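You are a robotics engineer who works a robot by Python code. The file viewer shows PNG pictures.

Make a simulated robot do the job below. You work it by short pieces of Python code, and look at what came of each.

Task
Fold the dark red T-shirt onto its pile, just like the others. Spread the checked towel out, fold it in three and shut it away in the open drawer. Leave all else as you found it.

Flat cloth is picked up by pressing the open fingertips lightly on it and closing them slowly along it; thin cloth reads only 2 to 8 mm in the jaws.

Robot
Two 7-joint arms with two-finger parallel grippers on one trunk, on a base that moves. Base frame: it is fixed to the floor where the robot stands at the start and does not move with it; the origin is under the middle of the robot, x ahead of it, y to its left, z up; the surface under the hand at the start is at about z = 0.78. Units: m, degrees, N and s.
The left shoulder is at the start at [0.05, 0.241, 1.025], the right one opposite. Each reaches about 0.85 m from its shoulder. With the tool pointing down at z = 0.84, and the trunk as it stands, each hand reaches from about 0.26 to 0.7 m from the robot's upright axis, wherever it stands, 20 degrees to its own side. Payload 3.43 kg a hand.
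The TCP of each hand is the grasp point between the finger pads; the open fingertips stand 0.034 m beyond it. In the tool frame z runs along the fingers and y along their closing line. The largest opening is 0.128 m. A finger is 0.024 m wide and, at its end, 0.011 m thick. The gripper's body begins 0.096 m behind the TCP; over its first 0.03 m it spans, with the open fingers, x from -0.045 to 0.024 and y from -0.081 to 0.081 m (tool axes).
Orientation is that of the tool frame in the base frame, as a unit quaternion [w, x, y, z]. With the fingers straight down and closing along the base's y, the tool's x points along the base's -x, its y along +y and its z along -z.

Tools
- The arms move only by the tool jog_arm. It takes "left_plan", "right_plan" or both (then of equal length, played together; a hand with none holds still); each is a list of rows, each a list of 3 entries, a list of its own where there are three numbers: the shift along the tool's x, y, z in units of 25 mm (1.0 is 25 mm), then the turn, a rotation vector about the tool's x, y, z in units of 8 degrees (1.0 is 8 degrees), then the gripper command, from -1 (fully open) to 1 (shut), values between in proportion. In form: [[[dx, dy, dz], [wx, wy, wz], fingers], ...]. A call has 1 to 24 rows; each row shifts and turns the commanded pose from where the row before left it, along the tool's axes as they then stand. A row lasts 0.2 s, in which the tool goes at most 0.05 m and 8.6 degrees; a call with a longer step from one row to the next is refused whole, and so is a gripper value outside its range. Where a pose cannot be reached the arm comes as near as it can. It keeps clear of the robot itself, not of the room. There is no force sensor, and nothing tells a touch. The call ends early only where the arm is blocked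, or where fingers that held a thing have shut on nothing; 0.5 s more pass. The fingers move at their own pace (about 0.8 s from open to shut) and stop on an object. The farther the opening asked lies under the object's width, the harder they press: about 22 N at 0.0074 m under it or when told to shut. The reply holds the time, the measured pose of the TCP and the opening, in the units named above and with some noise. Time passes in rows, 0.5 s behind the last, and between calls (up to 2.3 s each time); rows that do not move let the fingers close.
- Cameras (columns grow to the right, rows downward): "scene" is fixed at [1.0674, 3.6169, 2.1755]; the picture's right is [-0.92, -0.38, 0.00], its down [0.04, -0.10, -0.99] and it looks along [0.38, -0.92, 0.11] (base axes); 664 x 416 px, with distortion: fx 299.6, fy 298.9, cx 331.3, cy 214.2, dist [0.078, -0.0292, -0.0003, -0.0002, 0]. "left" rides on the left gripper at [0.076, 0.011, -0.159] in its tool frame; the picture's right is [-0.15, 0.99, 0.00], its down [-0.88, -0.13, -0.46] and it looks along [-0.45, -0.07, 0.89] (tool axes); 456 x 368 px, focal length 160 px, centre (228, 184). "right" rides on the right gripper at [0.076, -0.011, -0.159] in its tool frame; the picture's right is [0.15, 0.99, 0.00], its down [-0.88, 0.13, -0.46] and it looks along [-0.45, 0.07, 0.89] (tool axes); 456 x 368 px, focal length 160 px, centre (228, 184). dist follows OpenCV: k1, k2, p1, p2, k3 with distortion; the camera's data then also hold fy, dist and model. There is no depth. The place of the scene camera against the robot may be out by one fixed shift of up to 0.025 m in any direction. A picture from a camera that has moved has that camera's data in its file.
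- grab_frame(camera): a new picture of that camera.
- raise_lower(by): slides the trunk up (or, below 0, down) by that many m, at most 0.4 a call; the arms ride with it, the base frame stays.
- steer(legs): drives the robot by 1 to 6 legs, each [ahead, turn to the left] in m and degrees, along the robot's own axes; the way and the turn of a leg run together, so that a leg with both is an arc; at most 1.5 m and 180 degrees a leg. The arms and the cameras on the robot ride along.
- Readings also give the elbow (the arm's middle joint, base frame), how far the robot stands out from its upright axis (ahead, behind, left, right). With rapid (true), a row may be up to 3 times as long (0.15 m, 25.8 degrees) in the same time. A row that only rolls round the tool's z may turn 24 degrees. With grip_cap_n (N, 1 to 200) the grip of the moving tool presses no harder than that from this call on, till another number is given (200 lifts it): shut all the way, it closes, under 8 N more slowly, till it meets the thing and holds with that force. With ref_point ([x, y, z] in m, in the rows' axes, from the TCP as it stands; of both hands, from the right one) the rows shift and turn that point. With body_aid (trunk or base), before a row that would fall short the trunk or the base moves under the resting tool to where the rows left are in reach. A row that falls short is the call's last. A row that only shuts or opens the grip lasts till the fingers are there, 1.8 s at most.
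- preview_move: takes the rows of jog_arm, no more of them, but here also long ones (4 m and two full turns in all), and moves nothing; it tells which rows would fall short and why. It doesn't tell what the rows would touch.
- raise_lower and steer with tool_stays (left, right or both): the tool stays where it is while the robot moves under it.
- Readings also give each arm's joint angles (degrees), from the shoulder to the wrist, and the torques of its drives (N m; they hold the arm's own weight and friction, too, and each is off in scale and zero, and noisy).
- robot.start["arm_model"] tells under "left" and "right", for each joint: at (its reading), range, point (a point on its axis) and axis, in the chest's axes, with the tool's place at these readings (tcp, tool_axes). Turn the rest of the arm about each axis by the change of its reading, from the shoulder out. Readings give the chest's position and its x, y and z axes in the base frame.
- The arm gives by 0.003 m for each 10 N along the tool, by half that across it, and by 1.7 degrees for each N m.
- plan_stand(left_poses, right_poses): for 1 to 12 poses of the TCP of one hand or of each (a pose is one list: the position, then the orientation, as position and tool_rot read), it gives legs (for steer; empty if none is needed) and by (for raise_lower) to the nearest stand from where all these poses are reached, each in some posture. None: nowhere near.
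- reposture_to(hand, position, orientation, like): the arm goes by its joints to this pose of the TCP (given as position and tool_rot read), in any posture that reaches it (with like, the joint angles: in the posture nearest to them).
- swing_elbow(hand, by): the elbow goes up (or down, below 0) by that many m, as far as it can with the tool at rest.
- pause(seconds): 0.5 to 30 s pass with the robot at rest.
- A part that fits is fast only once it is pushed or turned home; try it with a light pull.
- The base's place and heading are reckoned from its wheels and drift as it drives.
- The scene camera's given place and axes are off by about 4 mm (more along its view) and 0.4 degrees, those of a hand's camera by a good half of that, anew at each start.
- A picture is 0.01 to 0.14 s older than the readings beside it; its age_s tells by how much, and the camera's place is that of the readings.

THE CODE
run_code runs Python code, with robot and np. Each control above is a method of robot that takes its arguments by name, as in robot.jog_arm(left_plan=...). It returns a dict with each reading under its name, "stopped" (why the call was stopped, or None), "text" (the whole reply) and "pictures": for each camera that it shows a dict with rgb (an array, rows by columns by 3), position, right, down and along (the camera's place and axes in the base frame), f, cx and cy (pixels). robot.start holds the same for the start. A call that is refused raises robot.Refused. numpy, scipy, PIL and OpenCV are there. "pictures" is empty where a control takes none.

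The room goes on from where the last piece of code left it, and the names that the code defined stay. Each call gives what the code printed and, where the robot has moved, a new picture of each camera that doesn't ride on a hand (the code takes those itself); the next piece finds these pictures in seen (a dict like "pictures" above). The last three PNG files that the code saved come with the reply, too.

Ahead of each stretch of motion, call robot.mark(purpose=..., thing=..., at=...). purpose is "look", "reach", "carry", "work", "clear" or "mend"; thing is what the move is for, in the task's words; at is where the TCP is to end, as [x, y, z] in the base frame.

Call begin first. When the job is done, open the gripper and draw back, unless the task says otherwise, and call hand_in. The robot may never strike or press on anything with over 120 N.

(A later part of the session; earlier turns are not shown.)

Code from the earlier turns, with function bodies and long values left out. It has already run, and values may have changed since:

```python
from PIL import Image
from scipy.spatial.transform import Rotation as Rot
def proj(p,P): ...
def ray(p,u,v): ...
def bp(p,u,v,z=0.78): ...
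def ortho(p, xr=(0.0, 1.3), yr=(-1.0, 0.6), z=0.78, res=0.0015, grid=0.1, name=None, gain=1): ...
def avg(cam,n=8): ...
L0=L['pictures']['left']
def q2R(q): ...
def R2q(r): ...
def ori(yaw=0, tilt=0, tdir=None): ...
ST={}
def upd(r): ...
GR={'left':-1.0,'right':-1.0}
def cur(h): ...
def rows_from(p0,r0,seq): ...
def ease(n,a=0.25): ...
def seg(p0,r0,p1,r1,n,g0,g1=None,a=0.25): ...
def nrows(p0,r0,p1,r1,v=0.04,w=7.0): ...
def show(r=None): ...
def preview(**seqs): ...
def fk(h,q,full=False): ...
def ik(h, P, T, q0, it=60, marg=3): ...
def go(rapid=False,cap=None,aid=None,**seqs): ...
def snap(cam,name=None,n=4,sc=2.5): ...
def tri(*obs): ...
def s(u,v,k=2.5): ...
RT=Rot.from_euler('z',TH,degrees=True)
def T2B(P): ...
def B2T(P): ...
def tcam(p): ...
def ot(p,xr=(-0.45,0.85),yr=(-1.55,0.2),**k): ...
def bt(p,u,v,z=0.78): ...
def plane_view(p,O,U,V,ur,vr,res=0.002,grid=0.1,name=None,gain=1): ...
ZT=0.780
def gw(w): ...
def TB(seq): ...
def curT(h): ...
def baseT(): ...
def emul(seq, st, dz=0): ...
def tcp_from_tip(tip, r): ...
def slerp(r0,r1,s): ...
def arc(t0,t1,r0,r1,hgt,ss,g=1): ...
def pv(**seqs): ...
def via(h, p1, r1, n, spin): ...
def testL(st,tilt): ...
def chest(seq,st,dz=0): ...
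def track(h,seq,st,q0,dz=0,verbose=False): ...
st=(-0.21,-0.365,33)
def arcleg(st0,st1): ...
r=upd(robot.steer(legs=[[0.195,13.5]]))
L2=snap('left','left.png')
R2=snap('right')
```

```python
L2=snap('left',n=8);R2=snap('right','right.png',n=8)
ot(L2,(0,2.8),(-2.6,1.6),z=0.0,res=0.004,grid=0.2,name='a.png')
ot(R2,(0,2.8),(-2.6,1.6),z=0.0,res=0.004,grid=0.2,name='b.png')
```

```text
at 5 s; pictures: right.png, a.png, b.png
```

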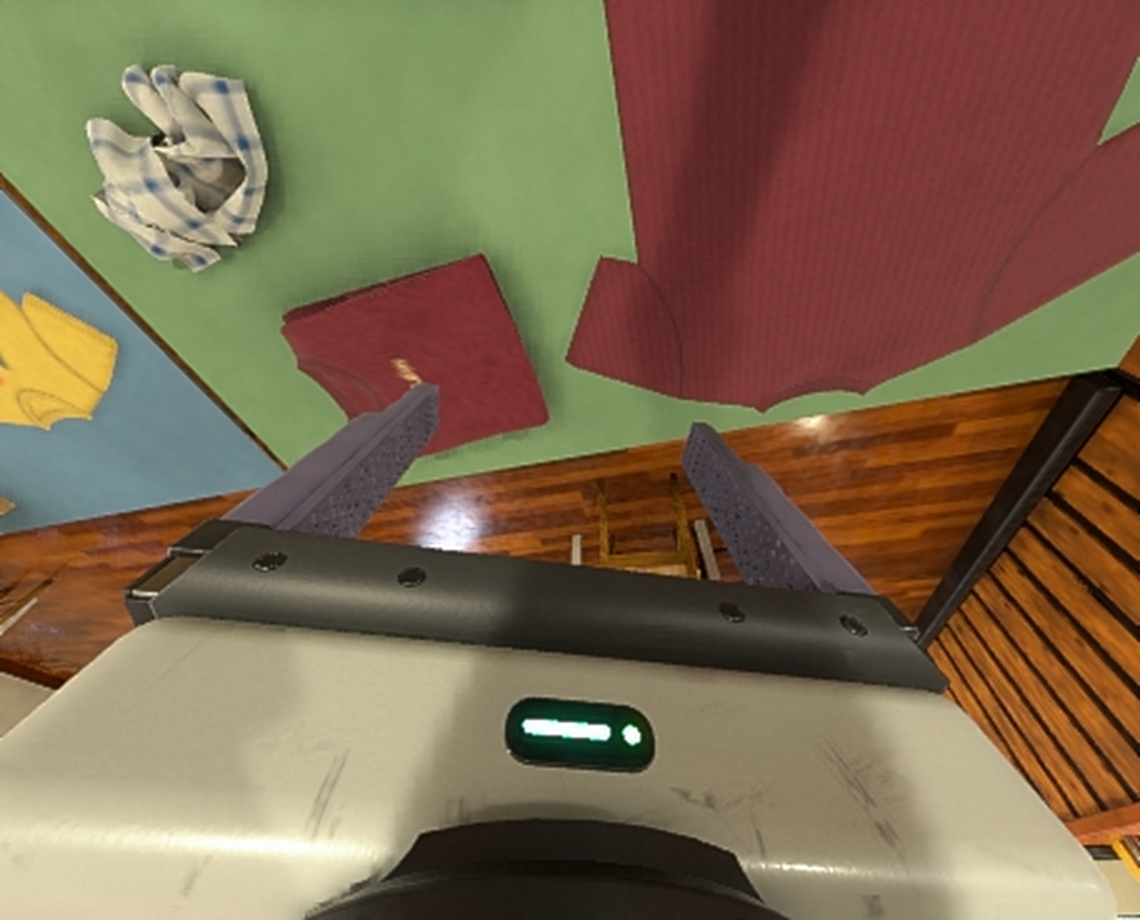

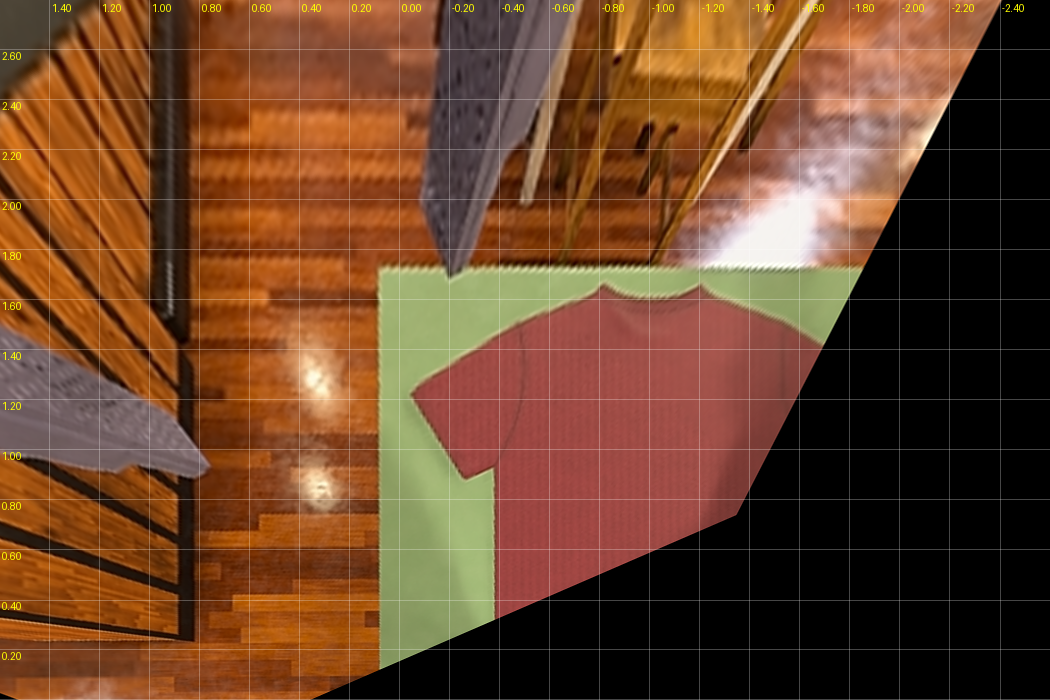

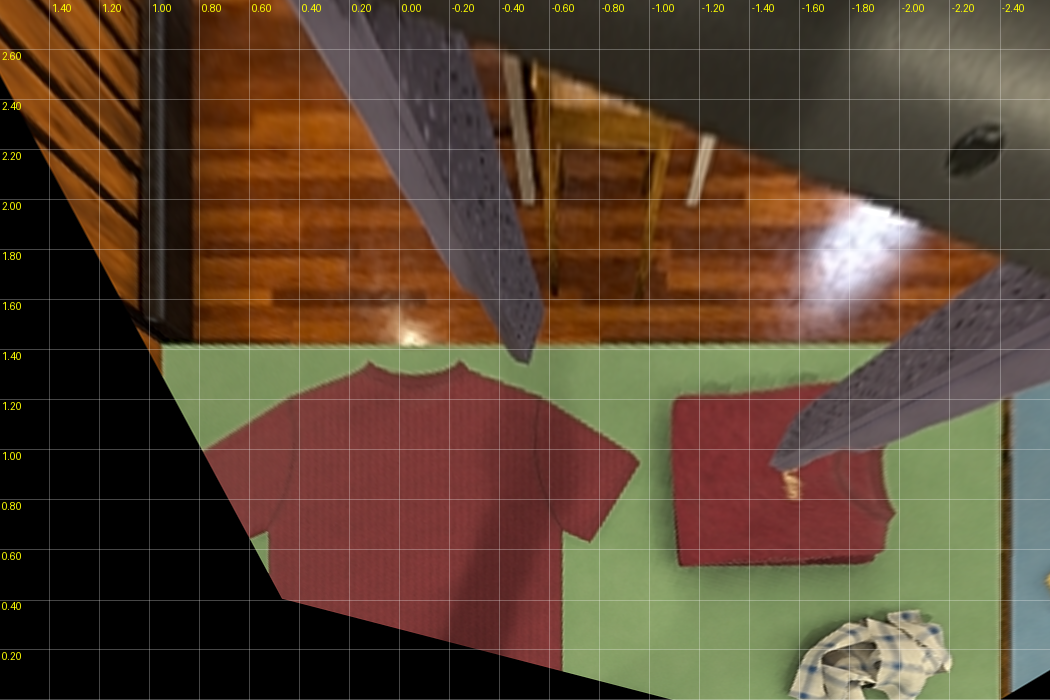

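```python
def goT(**kw):
    k2={k:(TB(v) if k in('left','right') else v) for k,v in kw.items()}
    r=go(**k2)
    for h in('left','right'):
        if h in kw: print('  T',h,curT(h)[0],'tau',ST[h+'_joint torques'],'elbow',B2T(ST[h+'_elbow']))
    return r
def pvT(**kw): return pv(**{k:TB(v) for k,v in kw.items()})
def spinseg(p0,r0,p1,r1,n,spin,g0,g1,a=0.2,lift=0):
    # like seg, but the turn about the upright goes by spin degrees
    r1u=Rot.from_euler('z',-spin,degrees=True)*r1; out=[]
    for s_ in ease(n,a):
        p=np.array(p0)*(1-s_)+np.array(p1)*s_; p[2]+=lift*np.sin(np.pi*s_)
        out.append((p,Rot.from_euler('z',spin*s_,degrees=True)*slerp(r0,r1u,s_),g0+(g1-g0)*s_))
    return out
def maxstep(h,seq,T=True):
    rows=np.array([r[0]+r[1] for r in rows_from(*(curT(h) if T else cur(h)),seq)])
    return np.linalg.norm(rows[:,:3],axis=1).max()*0.025,np.linalg.norm(rows[:,3:],axis=1).max()*8
W=0.044
hemL_tip=np.array([0.052,-0.181-0.011-W/2,ZT])
pn=tcp_from_tip(hemL_tip+[0,0,0.07],ori(180))
sq=spinseg(*curT('left'),pn,ori(180),21,147,-1,gw(W),a=0.15)
print(maxstep('left',sq),pvT(left=sq))
nin=np.array([0.515,-0.857,0]); slL_tip=np.array([0.562,-0.051,ZT])+nin*(0.011+W/2)+0.02*np.array([-0.857,-0.515,0])
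rf=ori(211,34,31); pf=tcp_from_tip(slL_tip+[-0.03,-0.02,0.10],rf)
print(track('right',[(pf,rf,0)],baseT(),[93,14,-104,38,-96,52,32]))
```

```text
(np.float64(0.0218914209915754), np.float64(7.98107954502332)) every row is in reach
[(array([ 103.8766,   17.8105, -102.7386,   49.3525,  -93.9097,   63.9094,
         36.2834]), np.float64(0.0002100726547688606))]
at 5 s; pictures: scene
```

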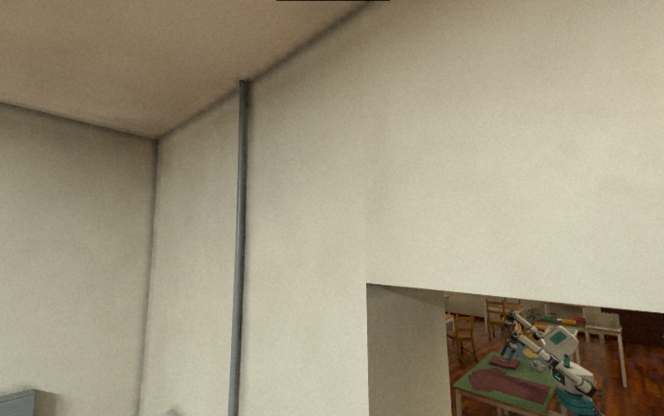

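```python
def mark(purpose,thing,atT): robot.mark(purpose=purpose,thing=thing,at=[float(x) for x in T2B(np.array(atT,float))])
mark('reach','dark red T-shirt (left hem corner)',pn)
goT(left=sq)
mark('reach','dark red T-shirt (left sleeve)',pf)
r=upd(robot.reposture_to(hand='right',position=[float(x) for x in T2B(pf)],orientation=R2q(RT*rf),like=[104,18,-100,49,-92,64,34])); print(r['text'])
L3=snap('left','left.png');R3=snap('right','right.png')
```

```text
left pos [0.492  0.0767 0.884 ] err mm [ 0.5 -0.1 -0. ] deg 0.3 w 0.0451 q [134.3, 7.1, -111.0, 112.3, -50.3, 64.8, 55.0]
  T left [ 0.0525 -0.214   0.884 ] tau [9.64, 3.31, 4.03, -3.0, -0.15, 0.06, 0.05] elbow [-0.119  0.004  1.236]
clock: 15.2
left_position: [0.4917, 0.0767, 0.8843]
left_tool_rot: [0.001, 0.986, -0.167, -0.002]
left_grip_width: 0.0451
left_joint angles: [134.5, 7.0, -111.2, 112.3, -50.1, 64.6, 54.7]
left_joint torques: [9.99, 3.5, 3.81, -3.39, -0.14, 0.0, 0.11]
left_elbow: [0.402, 0.339, 1.237]
right_position: [0.9609, 0.0131, 0.9149]
right_tool_rot: [-0.03, 0.951, 0.1, 0.293]
right_grip_width: 0.1281
right_joint angles: [102.9, 17.5, -100.7, 48.7, -95.6, 64.5, 35.7]
right_joint torques: [17.5, -0.76, 4.25, -1.88, -0.17, -0.58, -0.07]
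right_elbow: [0.601, -0.207, 1.089]
trunk travel left (down, up): [-0.197, 0.204]
robot x, y, heading: [0.194, 0.0211, 13.5]
stands out: [0.78, 0.28, 0.33, 0.38]
chest position: [0.1932, 0.0214, 1.0252]
chest axes: [[0.9731, 0.2302, 0.0], [-0.2302, 0.9731, 0.0], [0.0, 0.0, 1.0]]
at 15 s; pictures: scene, left.png, right.png
```

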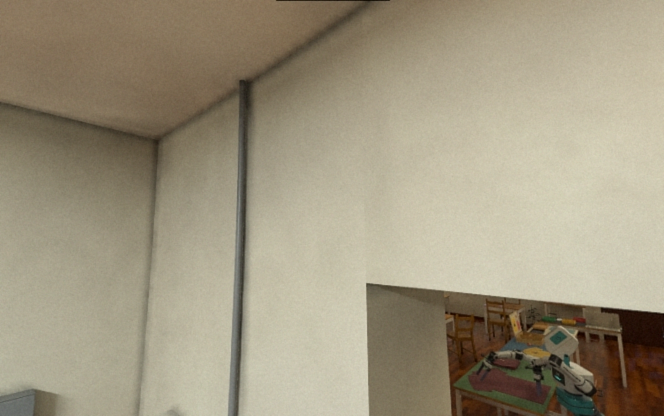

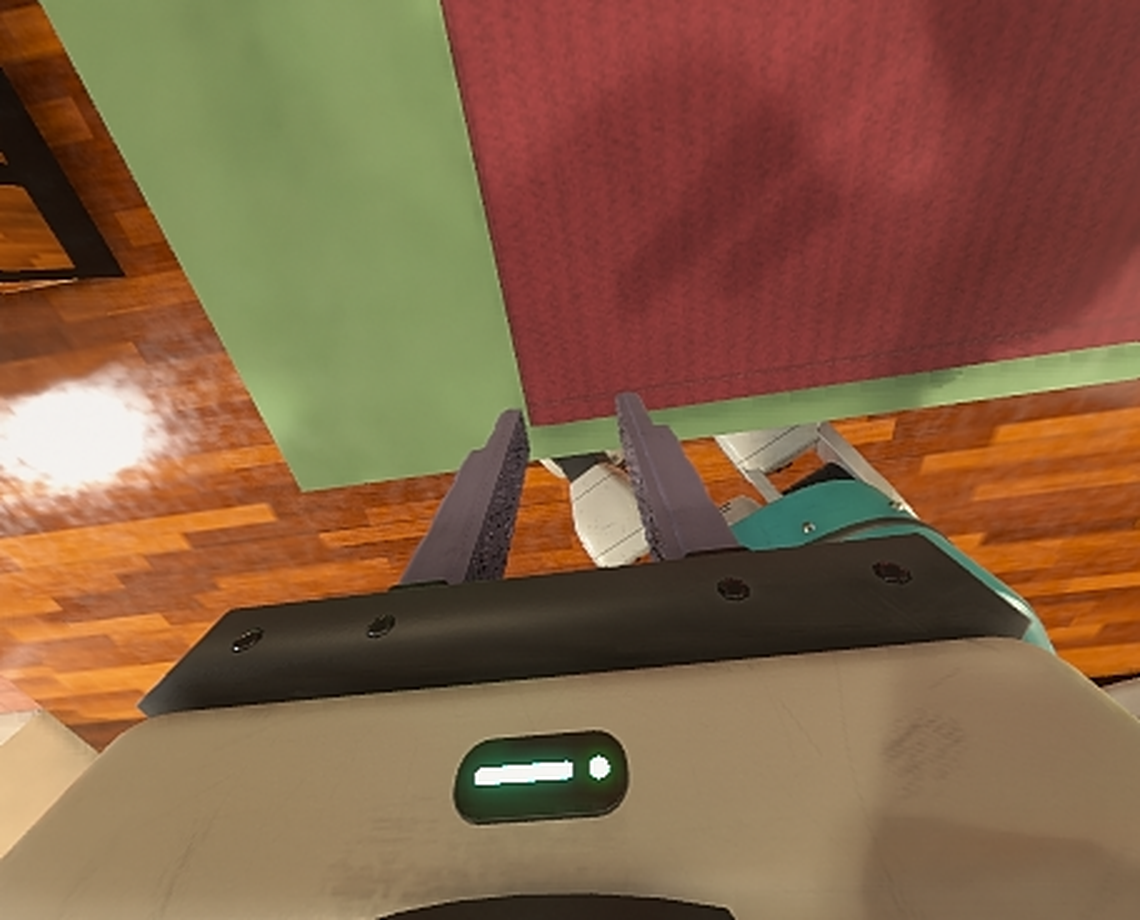

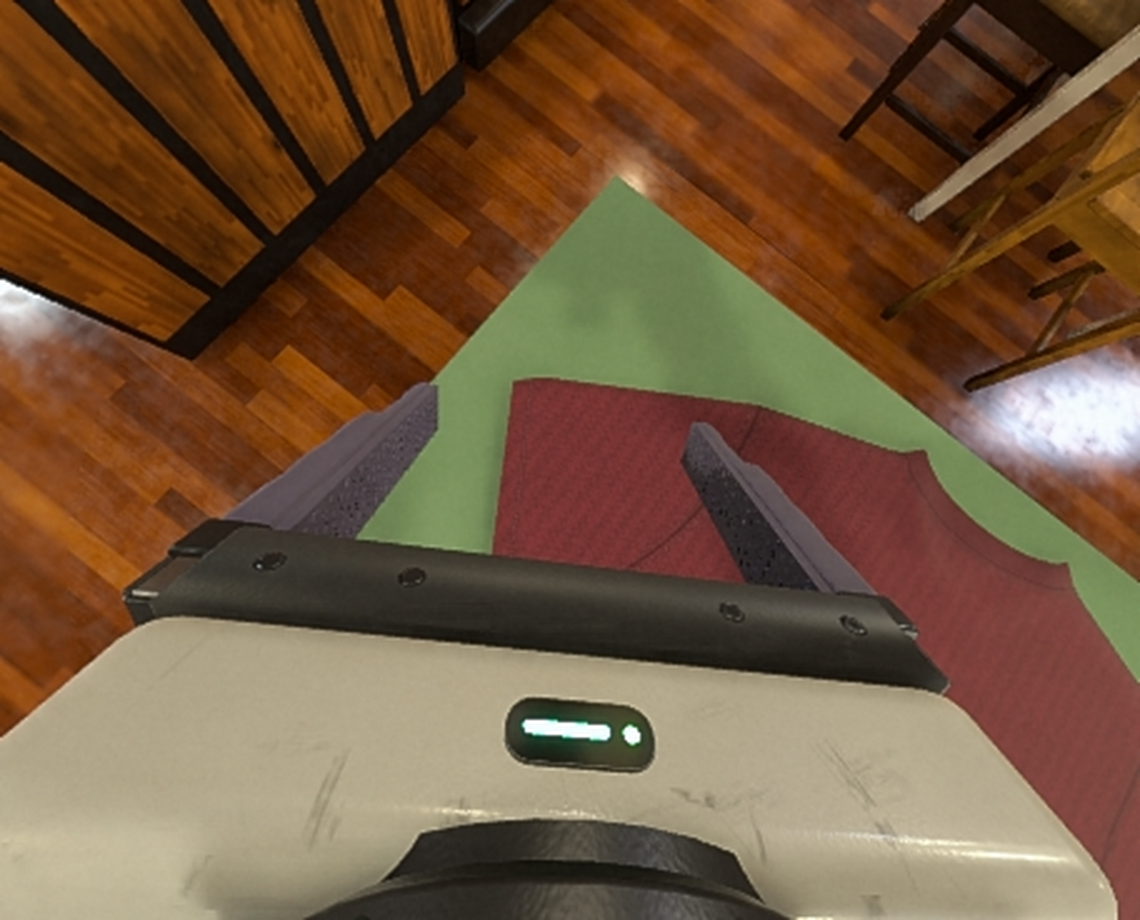

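```python
def triT(*obs):
    X,e=tri(*[(p,*s(u,v)) for p,u,v in obs]); return B2T(X),np.abs(e).max()
print('hemL',bt(L3,*s(531,426),z=0.782),'tableFL',bt(L3,*s(302,491)),'edge',bt(L3,*s(441,0),z=0.782))
print('sleeve',bt(R3,*s(513,381),z=0.782),bt(R3,*s(494,550),z=0.782),triT((R3,513,381),(L2,493,362)),'far corner',triT((R3,617,176),(L2,494,443)),bt(R3,*s(617,176)))
print(triT((L3,302,491),(L0,878,399)),triT((R3,925,451),(L2,301,369),(R2,864,394)))
def foldpath(n=16):
    ss=ease(n,0.25)
    far=arc([0.571,-0.105,ZT],[0.571,-0.48,ZT+0.025],rf,ori(160,35,50),0.14,ss)
    near=arc([0.052,-0.236,ZT],[0.052,-0.349,ZT+0.015],ori(180),ori(180),0.045,ss)
    return near,far
near,far=foldpath()
dn=seg(*curT('left'),tcp_from_tip(hemL_tip,ori(180)),ori(180),4,gw(W)); df=seg(*curT('right'),tcp_from_tip(slL_tip,rf),rf,4,gw(W))
print(pvT(left=dn+near,right=df+far))
```

```text
hemL [ 0.0279 -0.1833  0.782 ] tableFL [0.0002 0.0016 0.78  ] edge [ 0.2416 -0.1828  0.782 ]
sleeve [ 0.5533 -0.0463  0.782 ] [ 0.4433 -0.1175  0.782 ] (array([ 0.5504, -0.0503,  0.793 ]), np.float64(0.6)) far corner (array([0.7501, 0.0001, 0.7848]), np.float64(0.8)) [0.7528 0.0008 0.78  ]
(array([0.0001, 0.0023, 0.7802]), np.float64(0.4)) (array([ 0.7308, -0.3527,  0.7783]), np.float64(0.7))
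every row is in reach
at 15 s; pictures: scene
```

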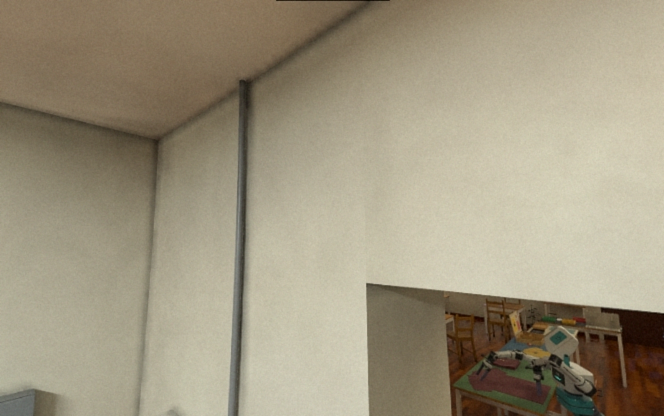

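```python
hemL_tip=np.array([0.050,-0.183-0.009-W/2,ZT])
slL_tip=np.array([0.555,-0.050,ZT])+nin*(0.009+W/2)+0.02*np.array([-0.857,-0.515,0])
def Fext(h,tau0):
    q=ST[h+'_joint angles']; p,t,pts,axs=fk(h,q,True); J=np.cross(axs,p+t[:,2]*0.034-pts)
    dt=np.array(ST[h+'_joint torques'])-tau0; return -np.linalg.lstsq(J,dt,rcond=None)[0]
mark('reach','dark red T-shirt (left sleeve and hem corner)',tcp_from_tip(slL_tip,rf))
dn=seg(*curT('left'),tcp_from_tip(hemL_tip+[0,0,0.007],ori(180)),ori(180),7,gw(W))
df=seg(*curT('right'),tcp_from_tip(slL_tip+[0,0,0.007],rf),rf,7,gw(W))
goT(left=dn,right=df)
tau0={h:np.array(ST[h+'_joint torques']) for h in('left','right')}
L4=snap('left');R4=snap('right')
goT(left=seg(*curT('left'),tcp_from_tip(hemL_tip,ori(180)),ori(180),2,gw(W)),right=seg(*curT('right'),tcp_from_tip(slL_tip,rf),rf,2,gw(W)))
for h in tau0: print(h,Fext(h,tau0[h]))
L5=snap('left');R5=snap('right')
def crop(p,box=(168,110,288,230),k=5,gain=1.2): return Image.fromarray(np.clip(p['rgb'][box[1]:box[3],box[0]:box[2]]*gain,0,255).astype(np.uint8)).resize(((box[2]-box[0])*k,(box[3]-box[1])*k),Image.BICUBIC)
def mont(ims,name,cols=2):
    w=max(i.width for i in ims);h=max(i.height for i in ims);o=Image.new('RGB',(w*cols,h*int(np.ceil(len(ims)/cols))))
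    for i,im in enumerate(ims): o.paste(im,(w*(i%cols),h*(i//cols)))
    o.save(name)
mont([crop(p) for p in(L4,R4,L5,R5)],'a.png')
```

```text
left pos [0.4903 0.0771 0.821 ] err mm [ 0.6 -0.4 -0. ] deg 0.2 w 0.0451 q [130.1, 2.9, -117.3, 115.4, -57.6, 55.6, 59.6]
right pos [0.9883 0.0273 0.8216] err mm [-0.3 -0.2 -0.3] deg 0.2 w 0.0437 q [92.2, 8.8, -100.6, 31.7, -95.9, 56.0, 29.4]
  T left [ 0.0507 -0.2141  0.821 ] tau [10.26, 2.99, 3.85, -2.47, -0.21, -0.05, 0.15] elbow [-0.0926 -0.0048  1.218 ]
  T right [ 0.5373 -0.097   0.8216] tau [19.02, -0.02, 2.66, -1.02, -0.24, -0.66, 0.02] elbow [ 0.2365 -0.3983  1.033 ]
left pos [0.4894 0.0773 0.8163] err mm [-0.3 -0.2  2.3] deg 0.3 w 0.0439 q [129.7, 2.8, -117.9, 115.8, -58.4, 54.6, 60.2]
right pos [0.988  0.0282 0.8172] err mm [-0.6  0.7  2.3] deg 0.1 w 0.0437 q [91.7, 8.8, -100.8, 31.8, -96.2, 55.4, 29.8]
  T left [ 0.0498 -0.2143  0.8163] tau [9.09, 1.59, 2.52, -1.07, -0.08, 0.13, 0.12] elbow [-0.0917 -0.0045  1.216 ]
  T right [ 0.5367 -0.0962  0.8172] tau [16.84, 0.25, 2.12, -0.74, 0.03, -0.24, -0.02] elbow [ 0.2365 -0.3983  1.031 ]
left [ 0.9363 -0.99    5.1679]
right [0.5037 0.2639 2.7657]
at 18 s; pictures: scene, a.png
```

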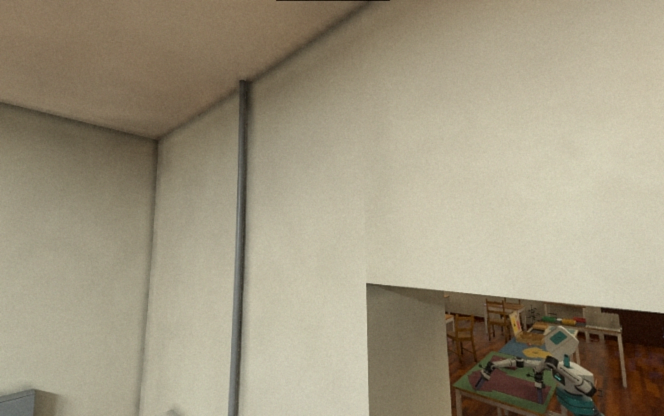

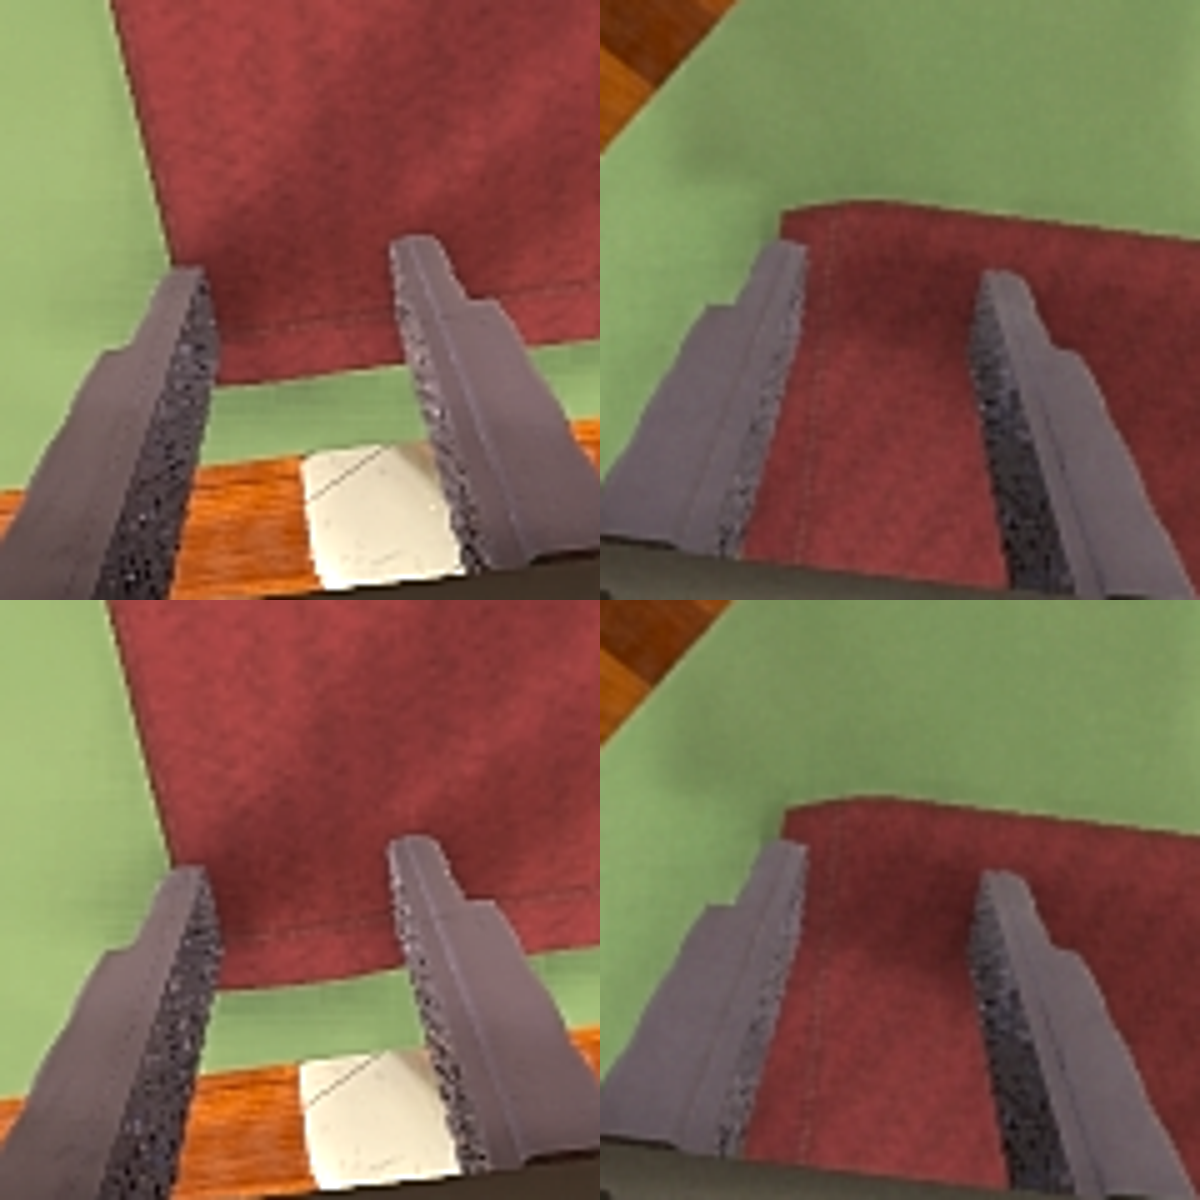

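```python
def pinch(h,w0,shift,dz=-0.0015,n=9):
    p,r=curT(h); out=[]
    ws=list(np.linspace(w0,0.008,n)[1:])+[0,0,0]
    fr=[0]+list(np.linspace(0,1,n)[1:])+[1,1]
    for w,f in zip(ws,fr): out.append((p+np.array(shift)*f+[0,0,dz],r,gw(w)))
    return out
mark('reach','dark red T-shirt (pinch left sleeve and hem corner)',curT('right')[0]+nin*0.018)
goT(left=pinch('left',W,[0,-0.018,0]),right=pinch('right',W,nin*0.018))
for h in tau0: print(h,Fext(h,tau0[h]))
L6=snap('left');R6=snap('right')
mont([crop(p) for p in(L6,R6)],'a.png')
```

```text
left pos [0.484  0.0625 0.8163] err mm [0.5 2.2 1.5] deg 0.1 w 0.005 q [129.7, 0.4, -116.5, 114.9, -57.9, 54.5, 62.0]
right pos [0.9916 0.0132 0.817 ] err mm [-0.1  2.6  1.3] deg 0.6 w 0.0078 q [91.7, 11.8, -100.7, 34.6, -96.4, 54.3, 29.5]
  T left [ 0.0496 -0.23    0.8163] tau [7.17, 0.8, 2.76, -1.16, 0.12, -0.57, 0.07] elbow [-0.0842 -0.0167  1.217 ]
  T right [ 0.5451 -0.1092  0.817 ] tau [14.94, 1.22, 1.46, -1.71, -0.14, 0.26, -0.08] elbow [ 0.2437 -0.4127  1.031 ]
left [ 1.398   2.5205 10.756 ]
right [-0.7364  1.6993  5.5968]
at 20 s; pictures: scene, a.png
```

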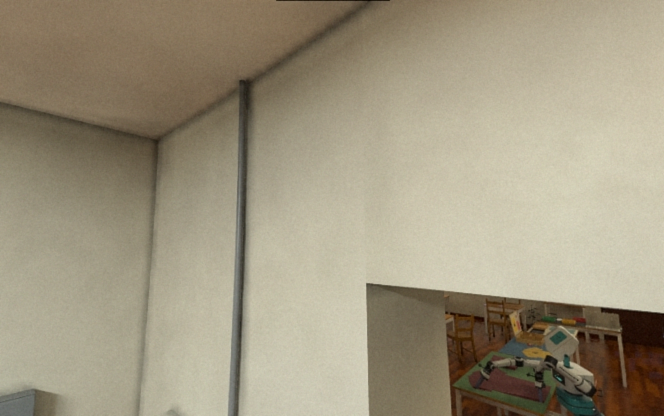

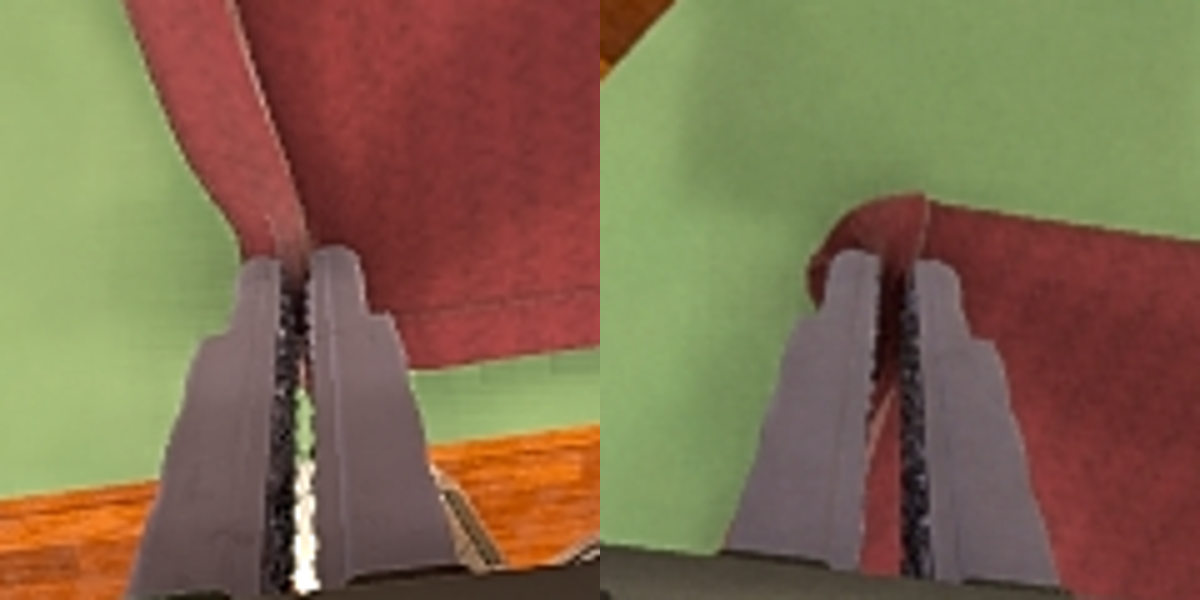

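```python
CMD={}
def go(rapid=False,cap=None,aid=None,quiet=False,**seqs):
    kw={h+'_plan':rows_from(*(CMD.get(h) or cur(h)),s) for h,s in seqs.items()}
    if rapid: kw['rapid']=True
    if cap: kw['grip_cap_n']=cap
    if aid: kw['body_aid']=aid
    r=upd(robot.jog_arm(**kw))
    for h,s in seqs.items():
        GR[h]=s[-1][2]; p,rr=cur(h); CMD[h]=(np.array(s[-1][0]),s[-1][1])
        print(h,'err mm',np.round((p-s[-1][0])*1000,1),'deg %.1f'%np.degrees((rr.inv()*s[-1][1]).magnitude()),'w',ST[h+'_grip_width'],'q',ST[h+'_joint angles'])
    if r['stopped'] or 'short' in r['text']: print('STOPPED',r['stopped'],r['text']); CMD.clear()
    return r
def cmdT(h):
    p,r=CMD.get(h) or cur(h); return B2T(p),RT.inv()*r
for h,e in(('left',[0.0005,0.0022,0.0038]),('right',[-0.0005,0.003,0.0036])):
    p,r=cur(h); CMD[h]=(p-np.array(e),r)
def tip_of(p,r):
    M=r.as_matrix(); t=np.array(p)+0.034*M[:,2]; t[2]-=0.012*abs(M[2,0]); return t
t0n=tip_of(*curT('left'));t0f=tip_of(*curT('right'));print(t0n,t0f)
ss=ease(17,0.25)
far=arc(t0f,[0.565,-0.478,ZT+0.028],rf,ori(160,35,50),0.135,ss)
near=arc(t0n,[0.050,-0.349,ZT+0.016],ori(180),ori(180),0.042,ss)
print(maxstep('right',far))
mark('work','dark red T-shirt (fold the left side in)',far[-1][0])
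goT(left=near,right=far)
L7=snap('left','left.png');R7=snap('right','right.png')
def scn(name='sc.png',n=8):
    p=avg('scene',n); Image.fromarray(np.clip(p['rgb']*1.7,0,255).astype(np.uint8)).crop((445,320,625,416)).resize((1260,672),Image.BICUBIC).save(name); return p
scn();
```

```text
[ 0.0497 -0.2301  0.7822] [ 0.5615 -0.0991  0.7822]
(np.float64(0.037554681093436154), np.float64(3.96814678612223))
left err mm [-0.6  0.3 -0.2] deg 0.1 w 0.0048 q [111.5, -13.6, -95.1, 103.0, -71.4, 75.9, 80.7]
right err mm [-2.1  1.   2.9] deg 0.7 w 0.0073 q [95.1, 75.7, -94.9, 75.7, -77.4, 57.7, 49.7]
  T left [ 0.0493 -0.349   0.8298] tau [9.64, 2.91, 5.29, -1.56, -0.14, 0.03, 0.15] elbow [-0.0159 -0.0638  1.133 ]
  T right [ 0.5502 -0.4927  0.8411] tau [10.6, -0.97, 5.98, -0.16, 0.15, -0.67, 0.0] elbow [ 0.1996 -0.7385  1.033 ]
at 25 s; pictures: scene, left.png, right.png, sc.png
```

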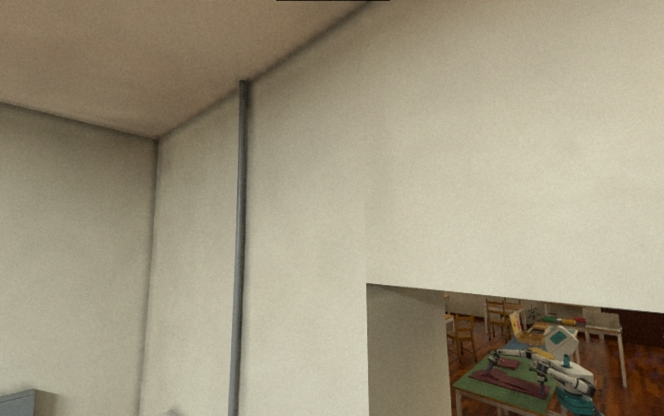

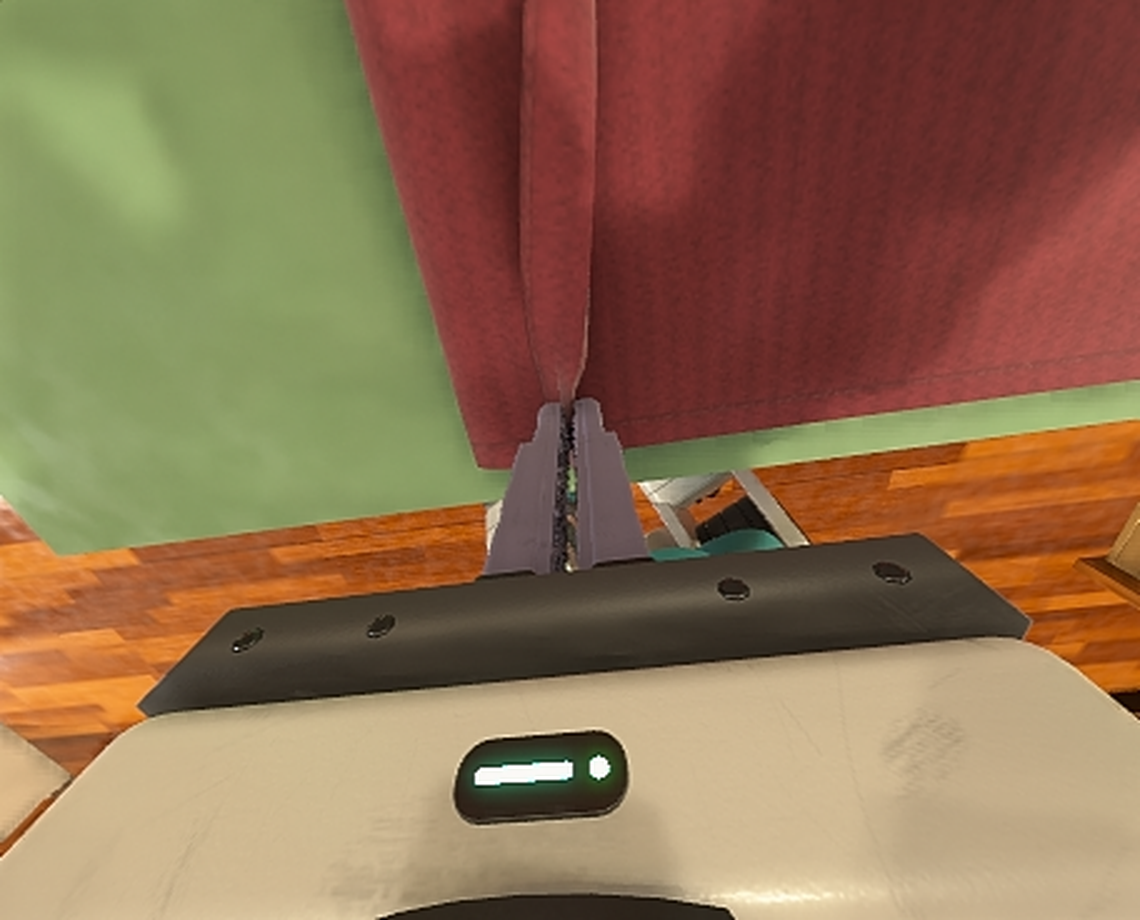

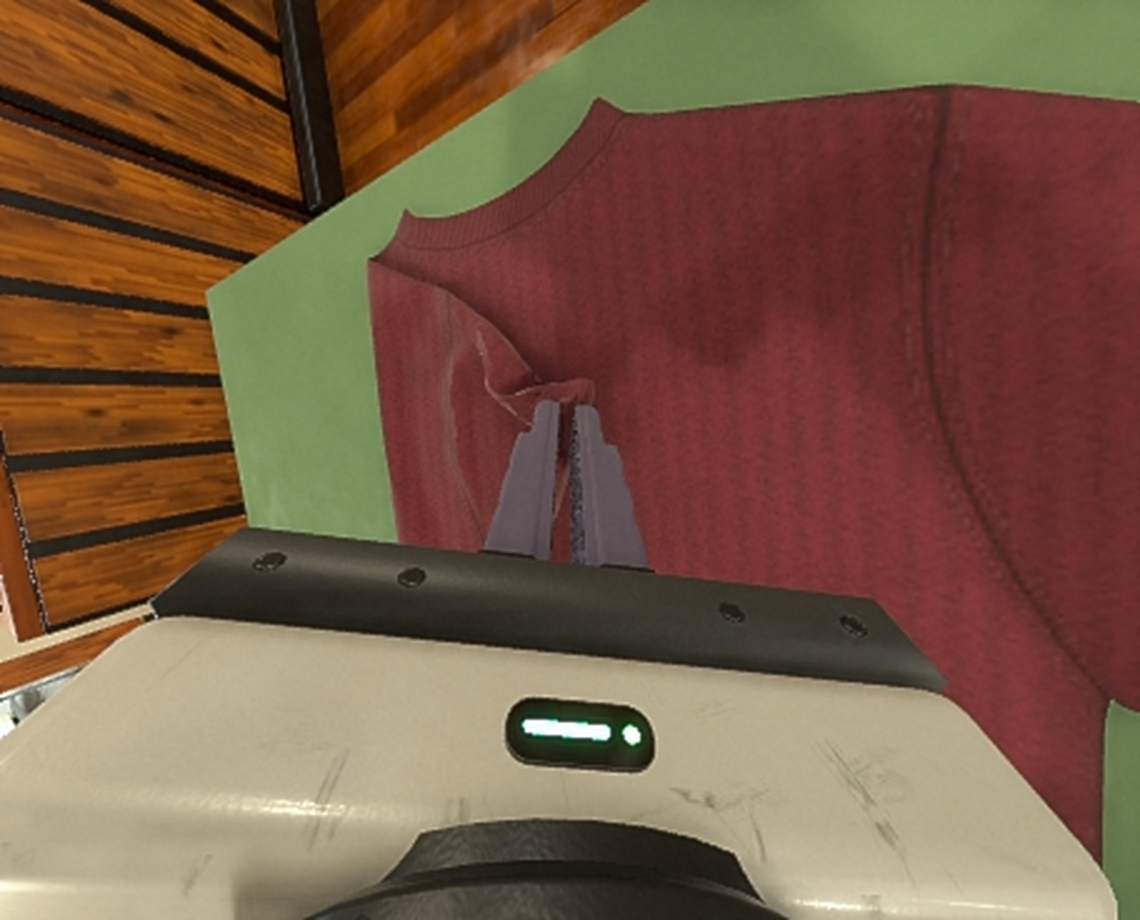

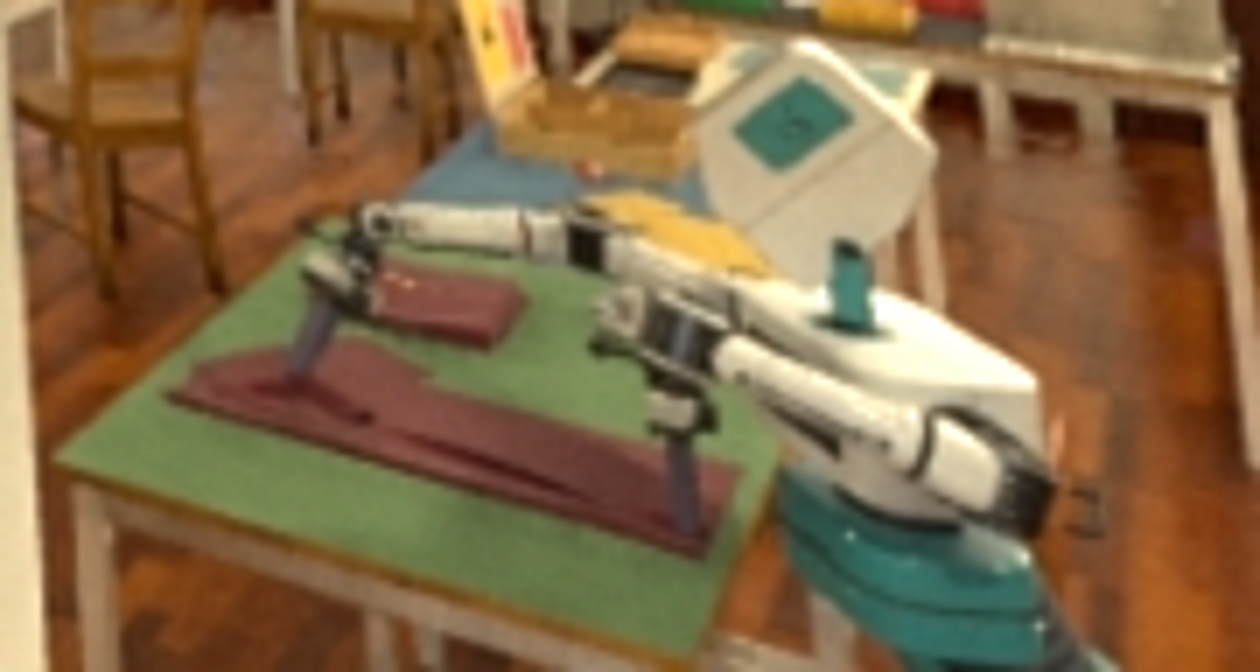

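```python
a=ot(L7,(-0.05,0.35),(-0.75,-0.1),z=0.785,res=0.001,grid=0.05)
b=ot(R7,(0.35,0.8),(-0.75,-0.1),z=0.785,res=0.001,grid=0.05,gain=1.4)
mont([b,a],'a.png',1)
print(bt(L7,*s(476,467),z=0.785),bt(L7,*s(345,0),z=0.785),bt(R7,*s(368,260),z=0.785),bt(R7,*s(399,543),z=0.785))
```

```text
[ 0.0271 -0.2909  0.785 ] [ 0.2198 -0.2926  0.785 ] [ 0.7047 -0.2963  0.785 ] [ 0.477  -0.2807  0.785 ]
at 25 s; pictures: a.png
```

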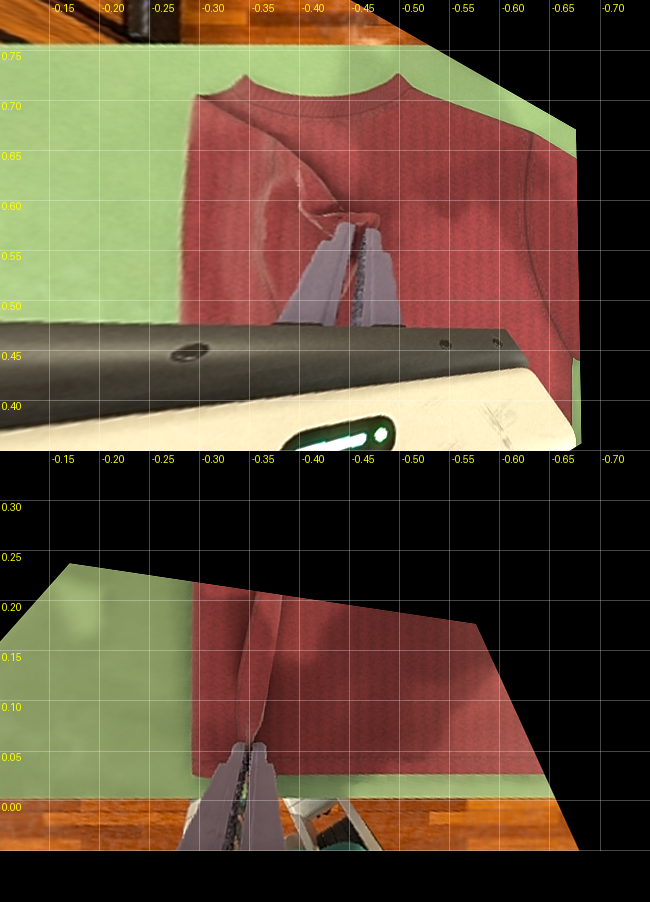

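```python
def release(h,d,wopen,up,n_up=5,dist=0.035,r1=None,gend=None):
    p,r=cmdT(h); d=np.array(d,float); out=[]
    out.append((p,r,gw(wopen*0.6))); out.append((p+d*0.008,r,gw(wopen))); out.append((p+d*0.018,r,gw(wopen)))
    out.append((p+d*(0.018+dist*0.5),r,gw(wopen))); out.append((p+d*(0.018+dist)+[0,0,0.004],r,gw(wopen)))
    pl=out[-1][0]
    out+=seg(pl,r,pl+np.array(up),r if r1 is None else r1,n_up,gw(wopen),gw(wopen) if gend is None else gend)
    return out
nl=release('left',[0,-1,0],0.036,[0.05,0.05,0.12],dist=0.022,gend=gw(W))
fr=release('right',[-0.35,-0.93,0],0.036,[-0.06,-0.03,0.13],dist=0.03,r1=ori(165,20,50),gend=gw(W))
print(pvT(left=nl,right=fr))
```

```text
left hand would fall short: row 4, 5 (row 4: the arm would meet the robot's body; short by 0.011 m and 0.0 degrees; another posture of the arm reaches the last pose; with body_aid the robot looks for a place from which the rows are in reach)
at 25 s; pictures: scene
```

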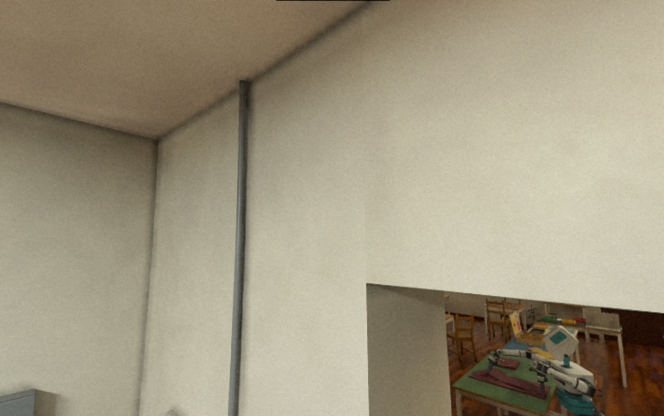

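```python
p,r=cmdT('left');t=tip_of(p,r)
nl=[(p,r,gw(0.022))]
for dy,dx,ti,dz in[(0.008,0,2,0),(0.018,0.002,4,0),(0.030,0.006,7,0.001),(0.042,0.010,10,0.005)]:
    rr=ori(180,ti,-100); nl.append((tcp_from_tip(t+[dx,-dy,dz],rr),rr,gw(0.036)))
nl+=seg(nl[-1][0],nl[-1][1],p+[0.09,0.02,0.14],ori(180),6,gw(0.036),gw(W))
fr=release('right',[-0.35,-0.93,0],0.036,[-0.06,-0.03,0.14],n_up=6,dist=0.03,r1=ori(165,20,50),gend=gw(W))
t=pvT(left=nl,right=fr);print(t)
if 'every' in t:
    mark('clear','dark red T-shirt',fr[-1][0]); goT(left=nl,right=fr)
    L8=snap('left','left.png');R8=snap('right','right.png');scn()
```

```text
every row is in reach
left err mm [-0.   1.5  0.2] deg 0.2 w 0.0449 q [115.5, -15.7, -80.6, 73.5, -66.8, 98.6, 60.3]
right err mm [-0.1  2.8  4.7] deg 0.5 w 0.0435 q [115.8, 76.5, -86.9, 75.7, -84.9, 100.0, 48.9]
  T left [ 0.1395 -0.3276  0.9702] tau [10.7, 4.34, 4.79, -1.65, -0.18, -0.03, 0.13] elbow [-0.022  -0.0797  1.154 ]
  T right [ 0.4746 -0.565   0.9869] tau [8.45, -4.92, 4.85, 0.06, 0.18, -0.46, -0.03] elbow [ 0.1899 -0.7471  1.065 ]
at 29 s; pictures: scene, left.png, right.png, sc.png
```

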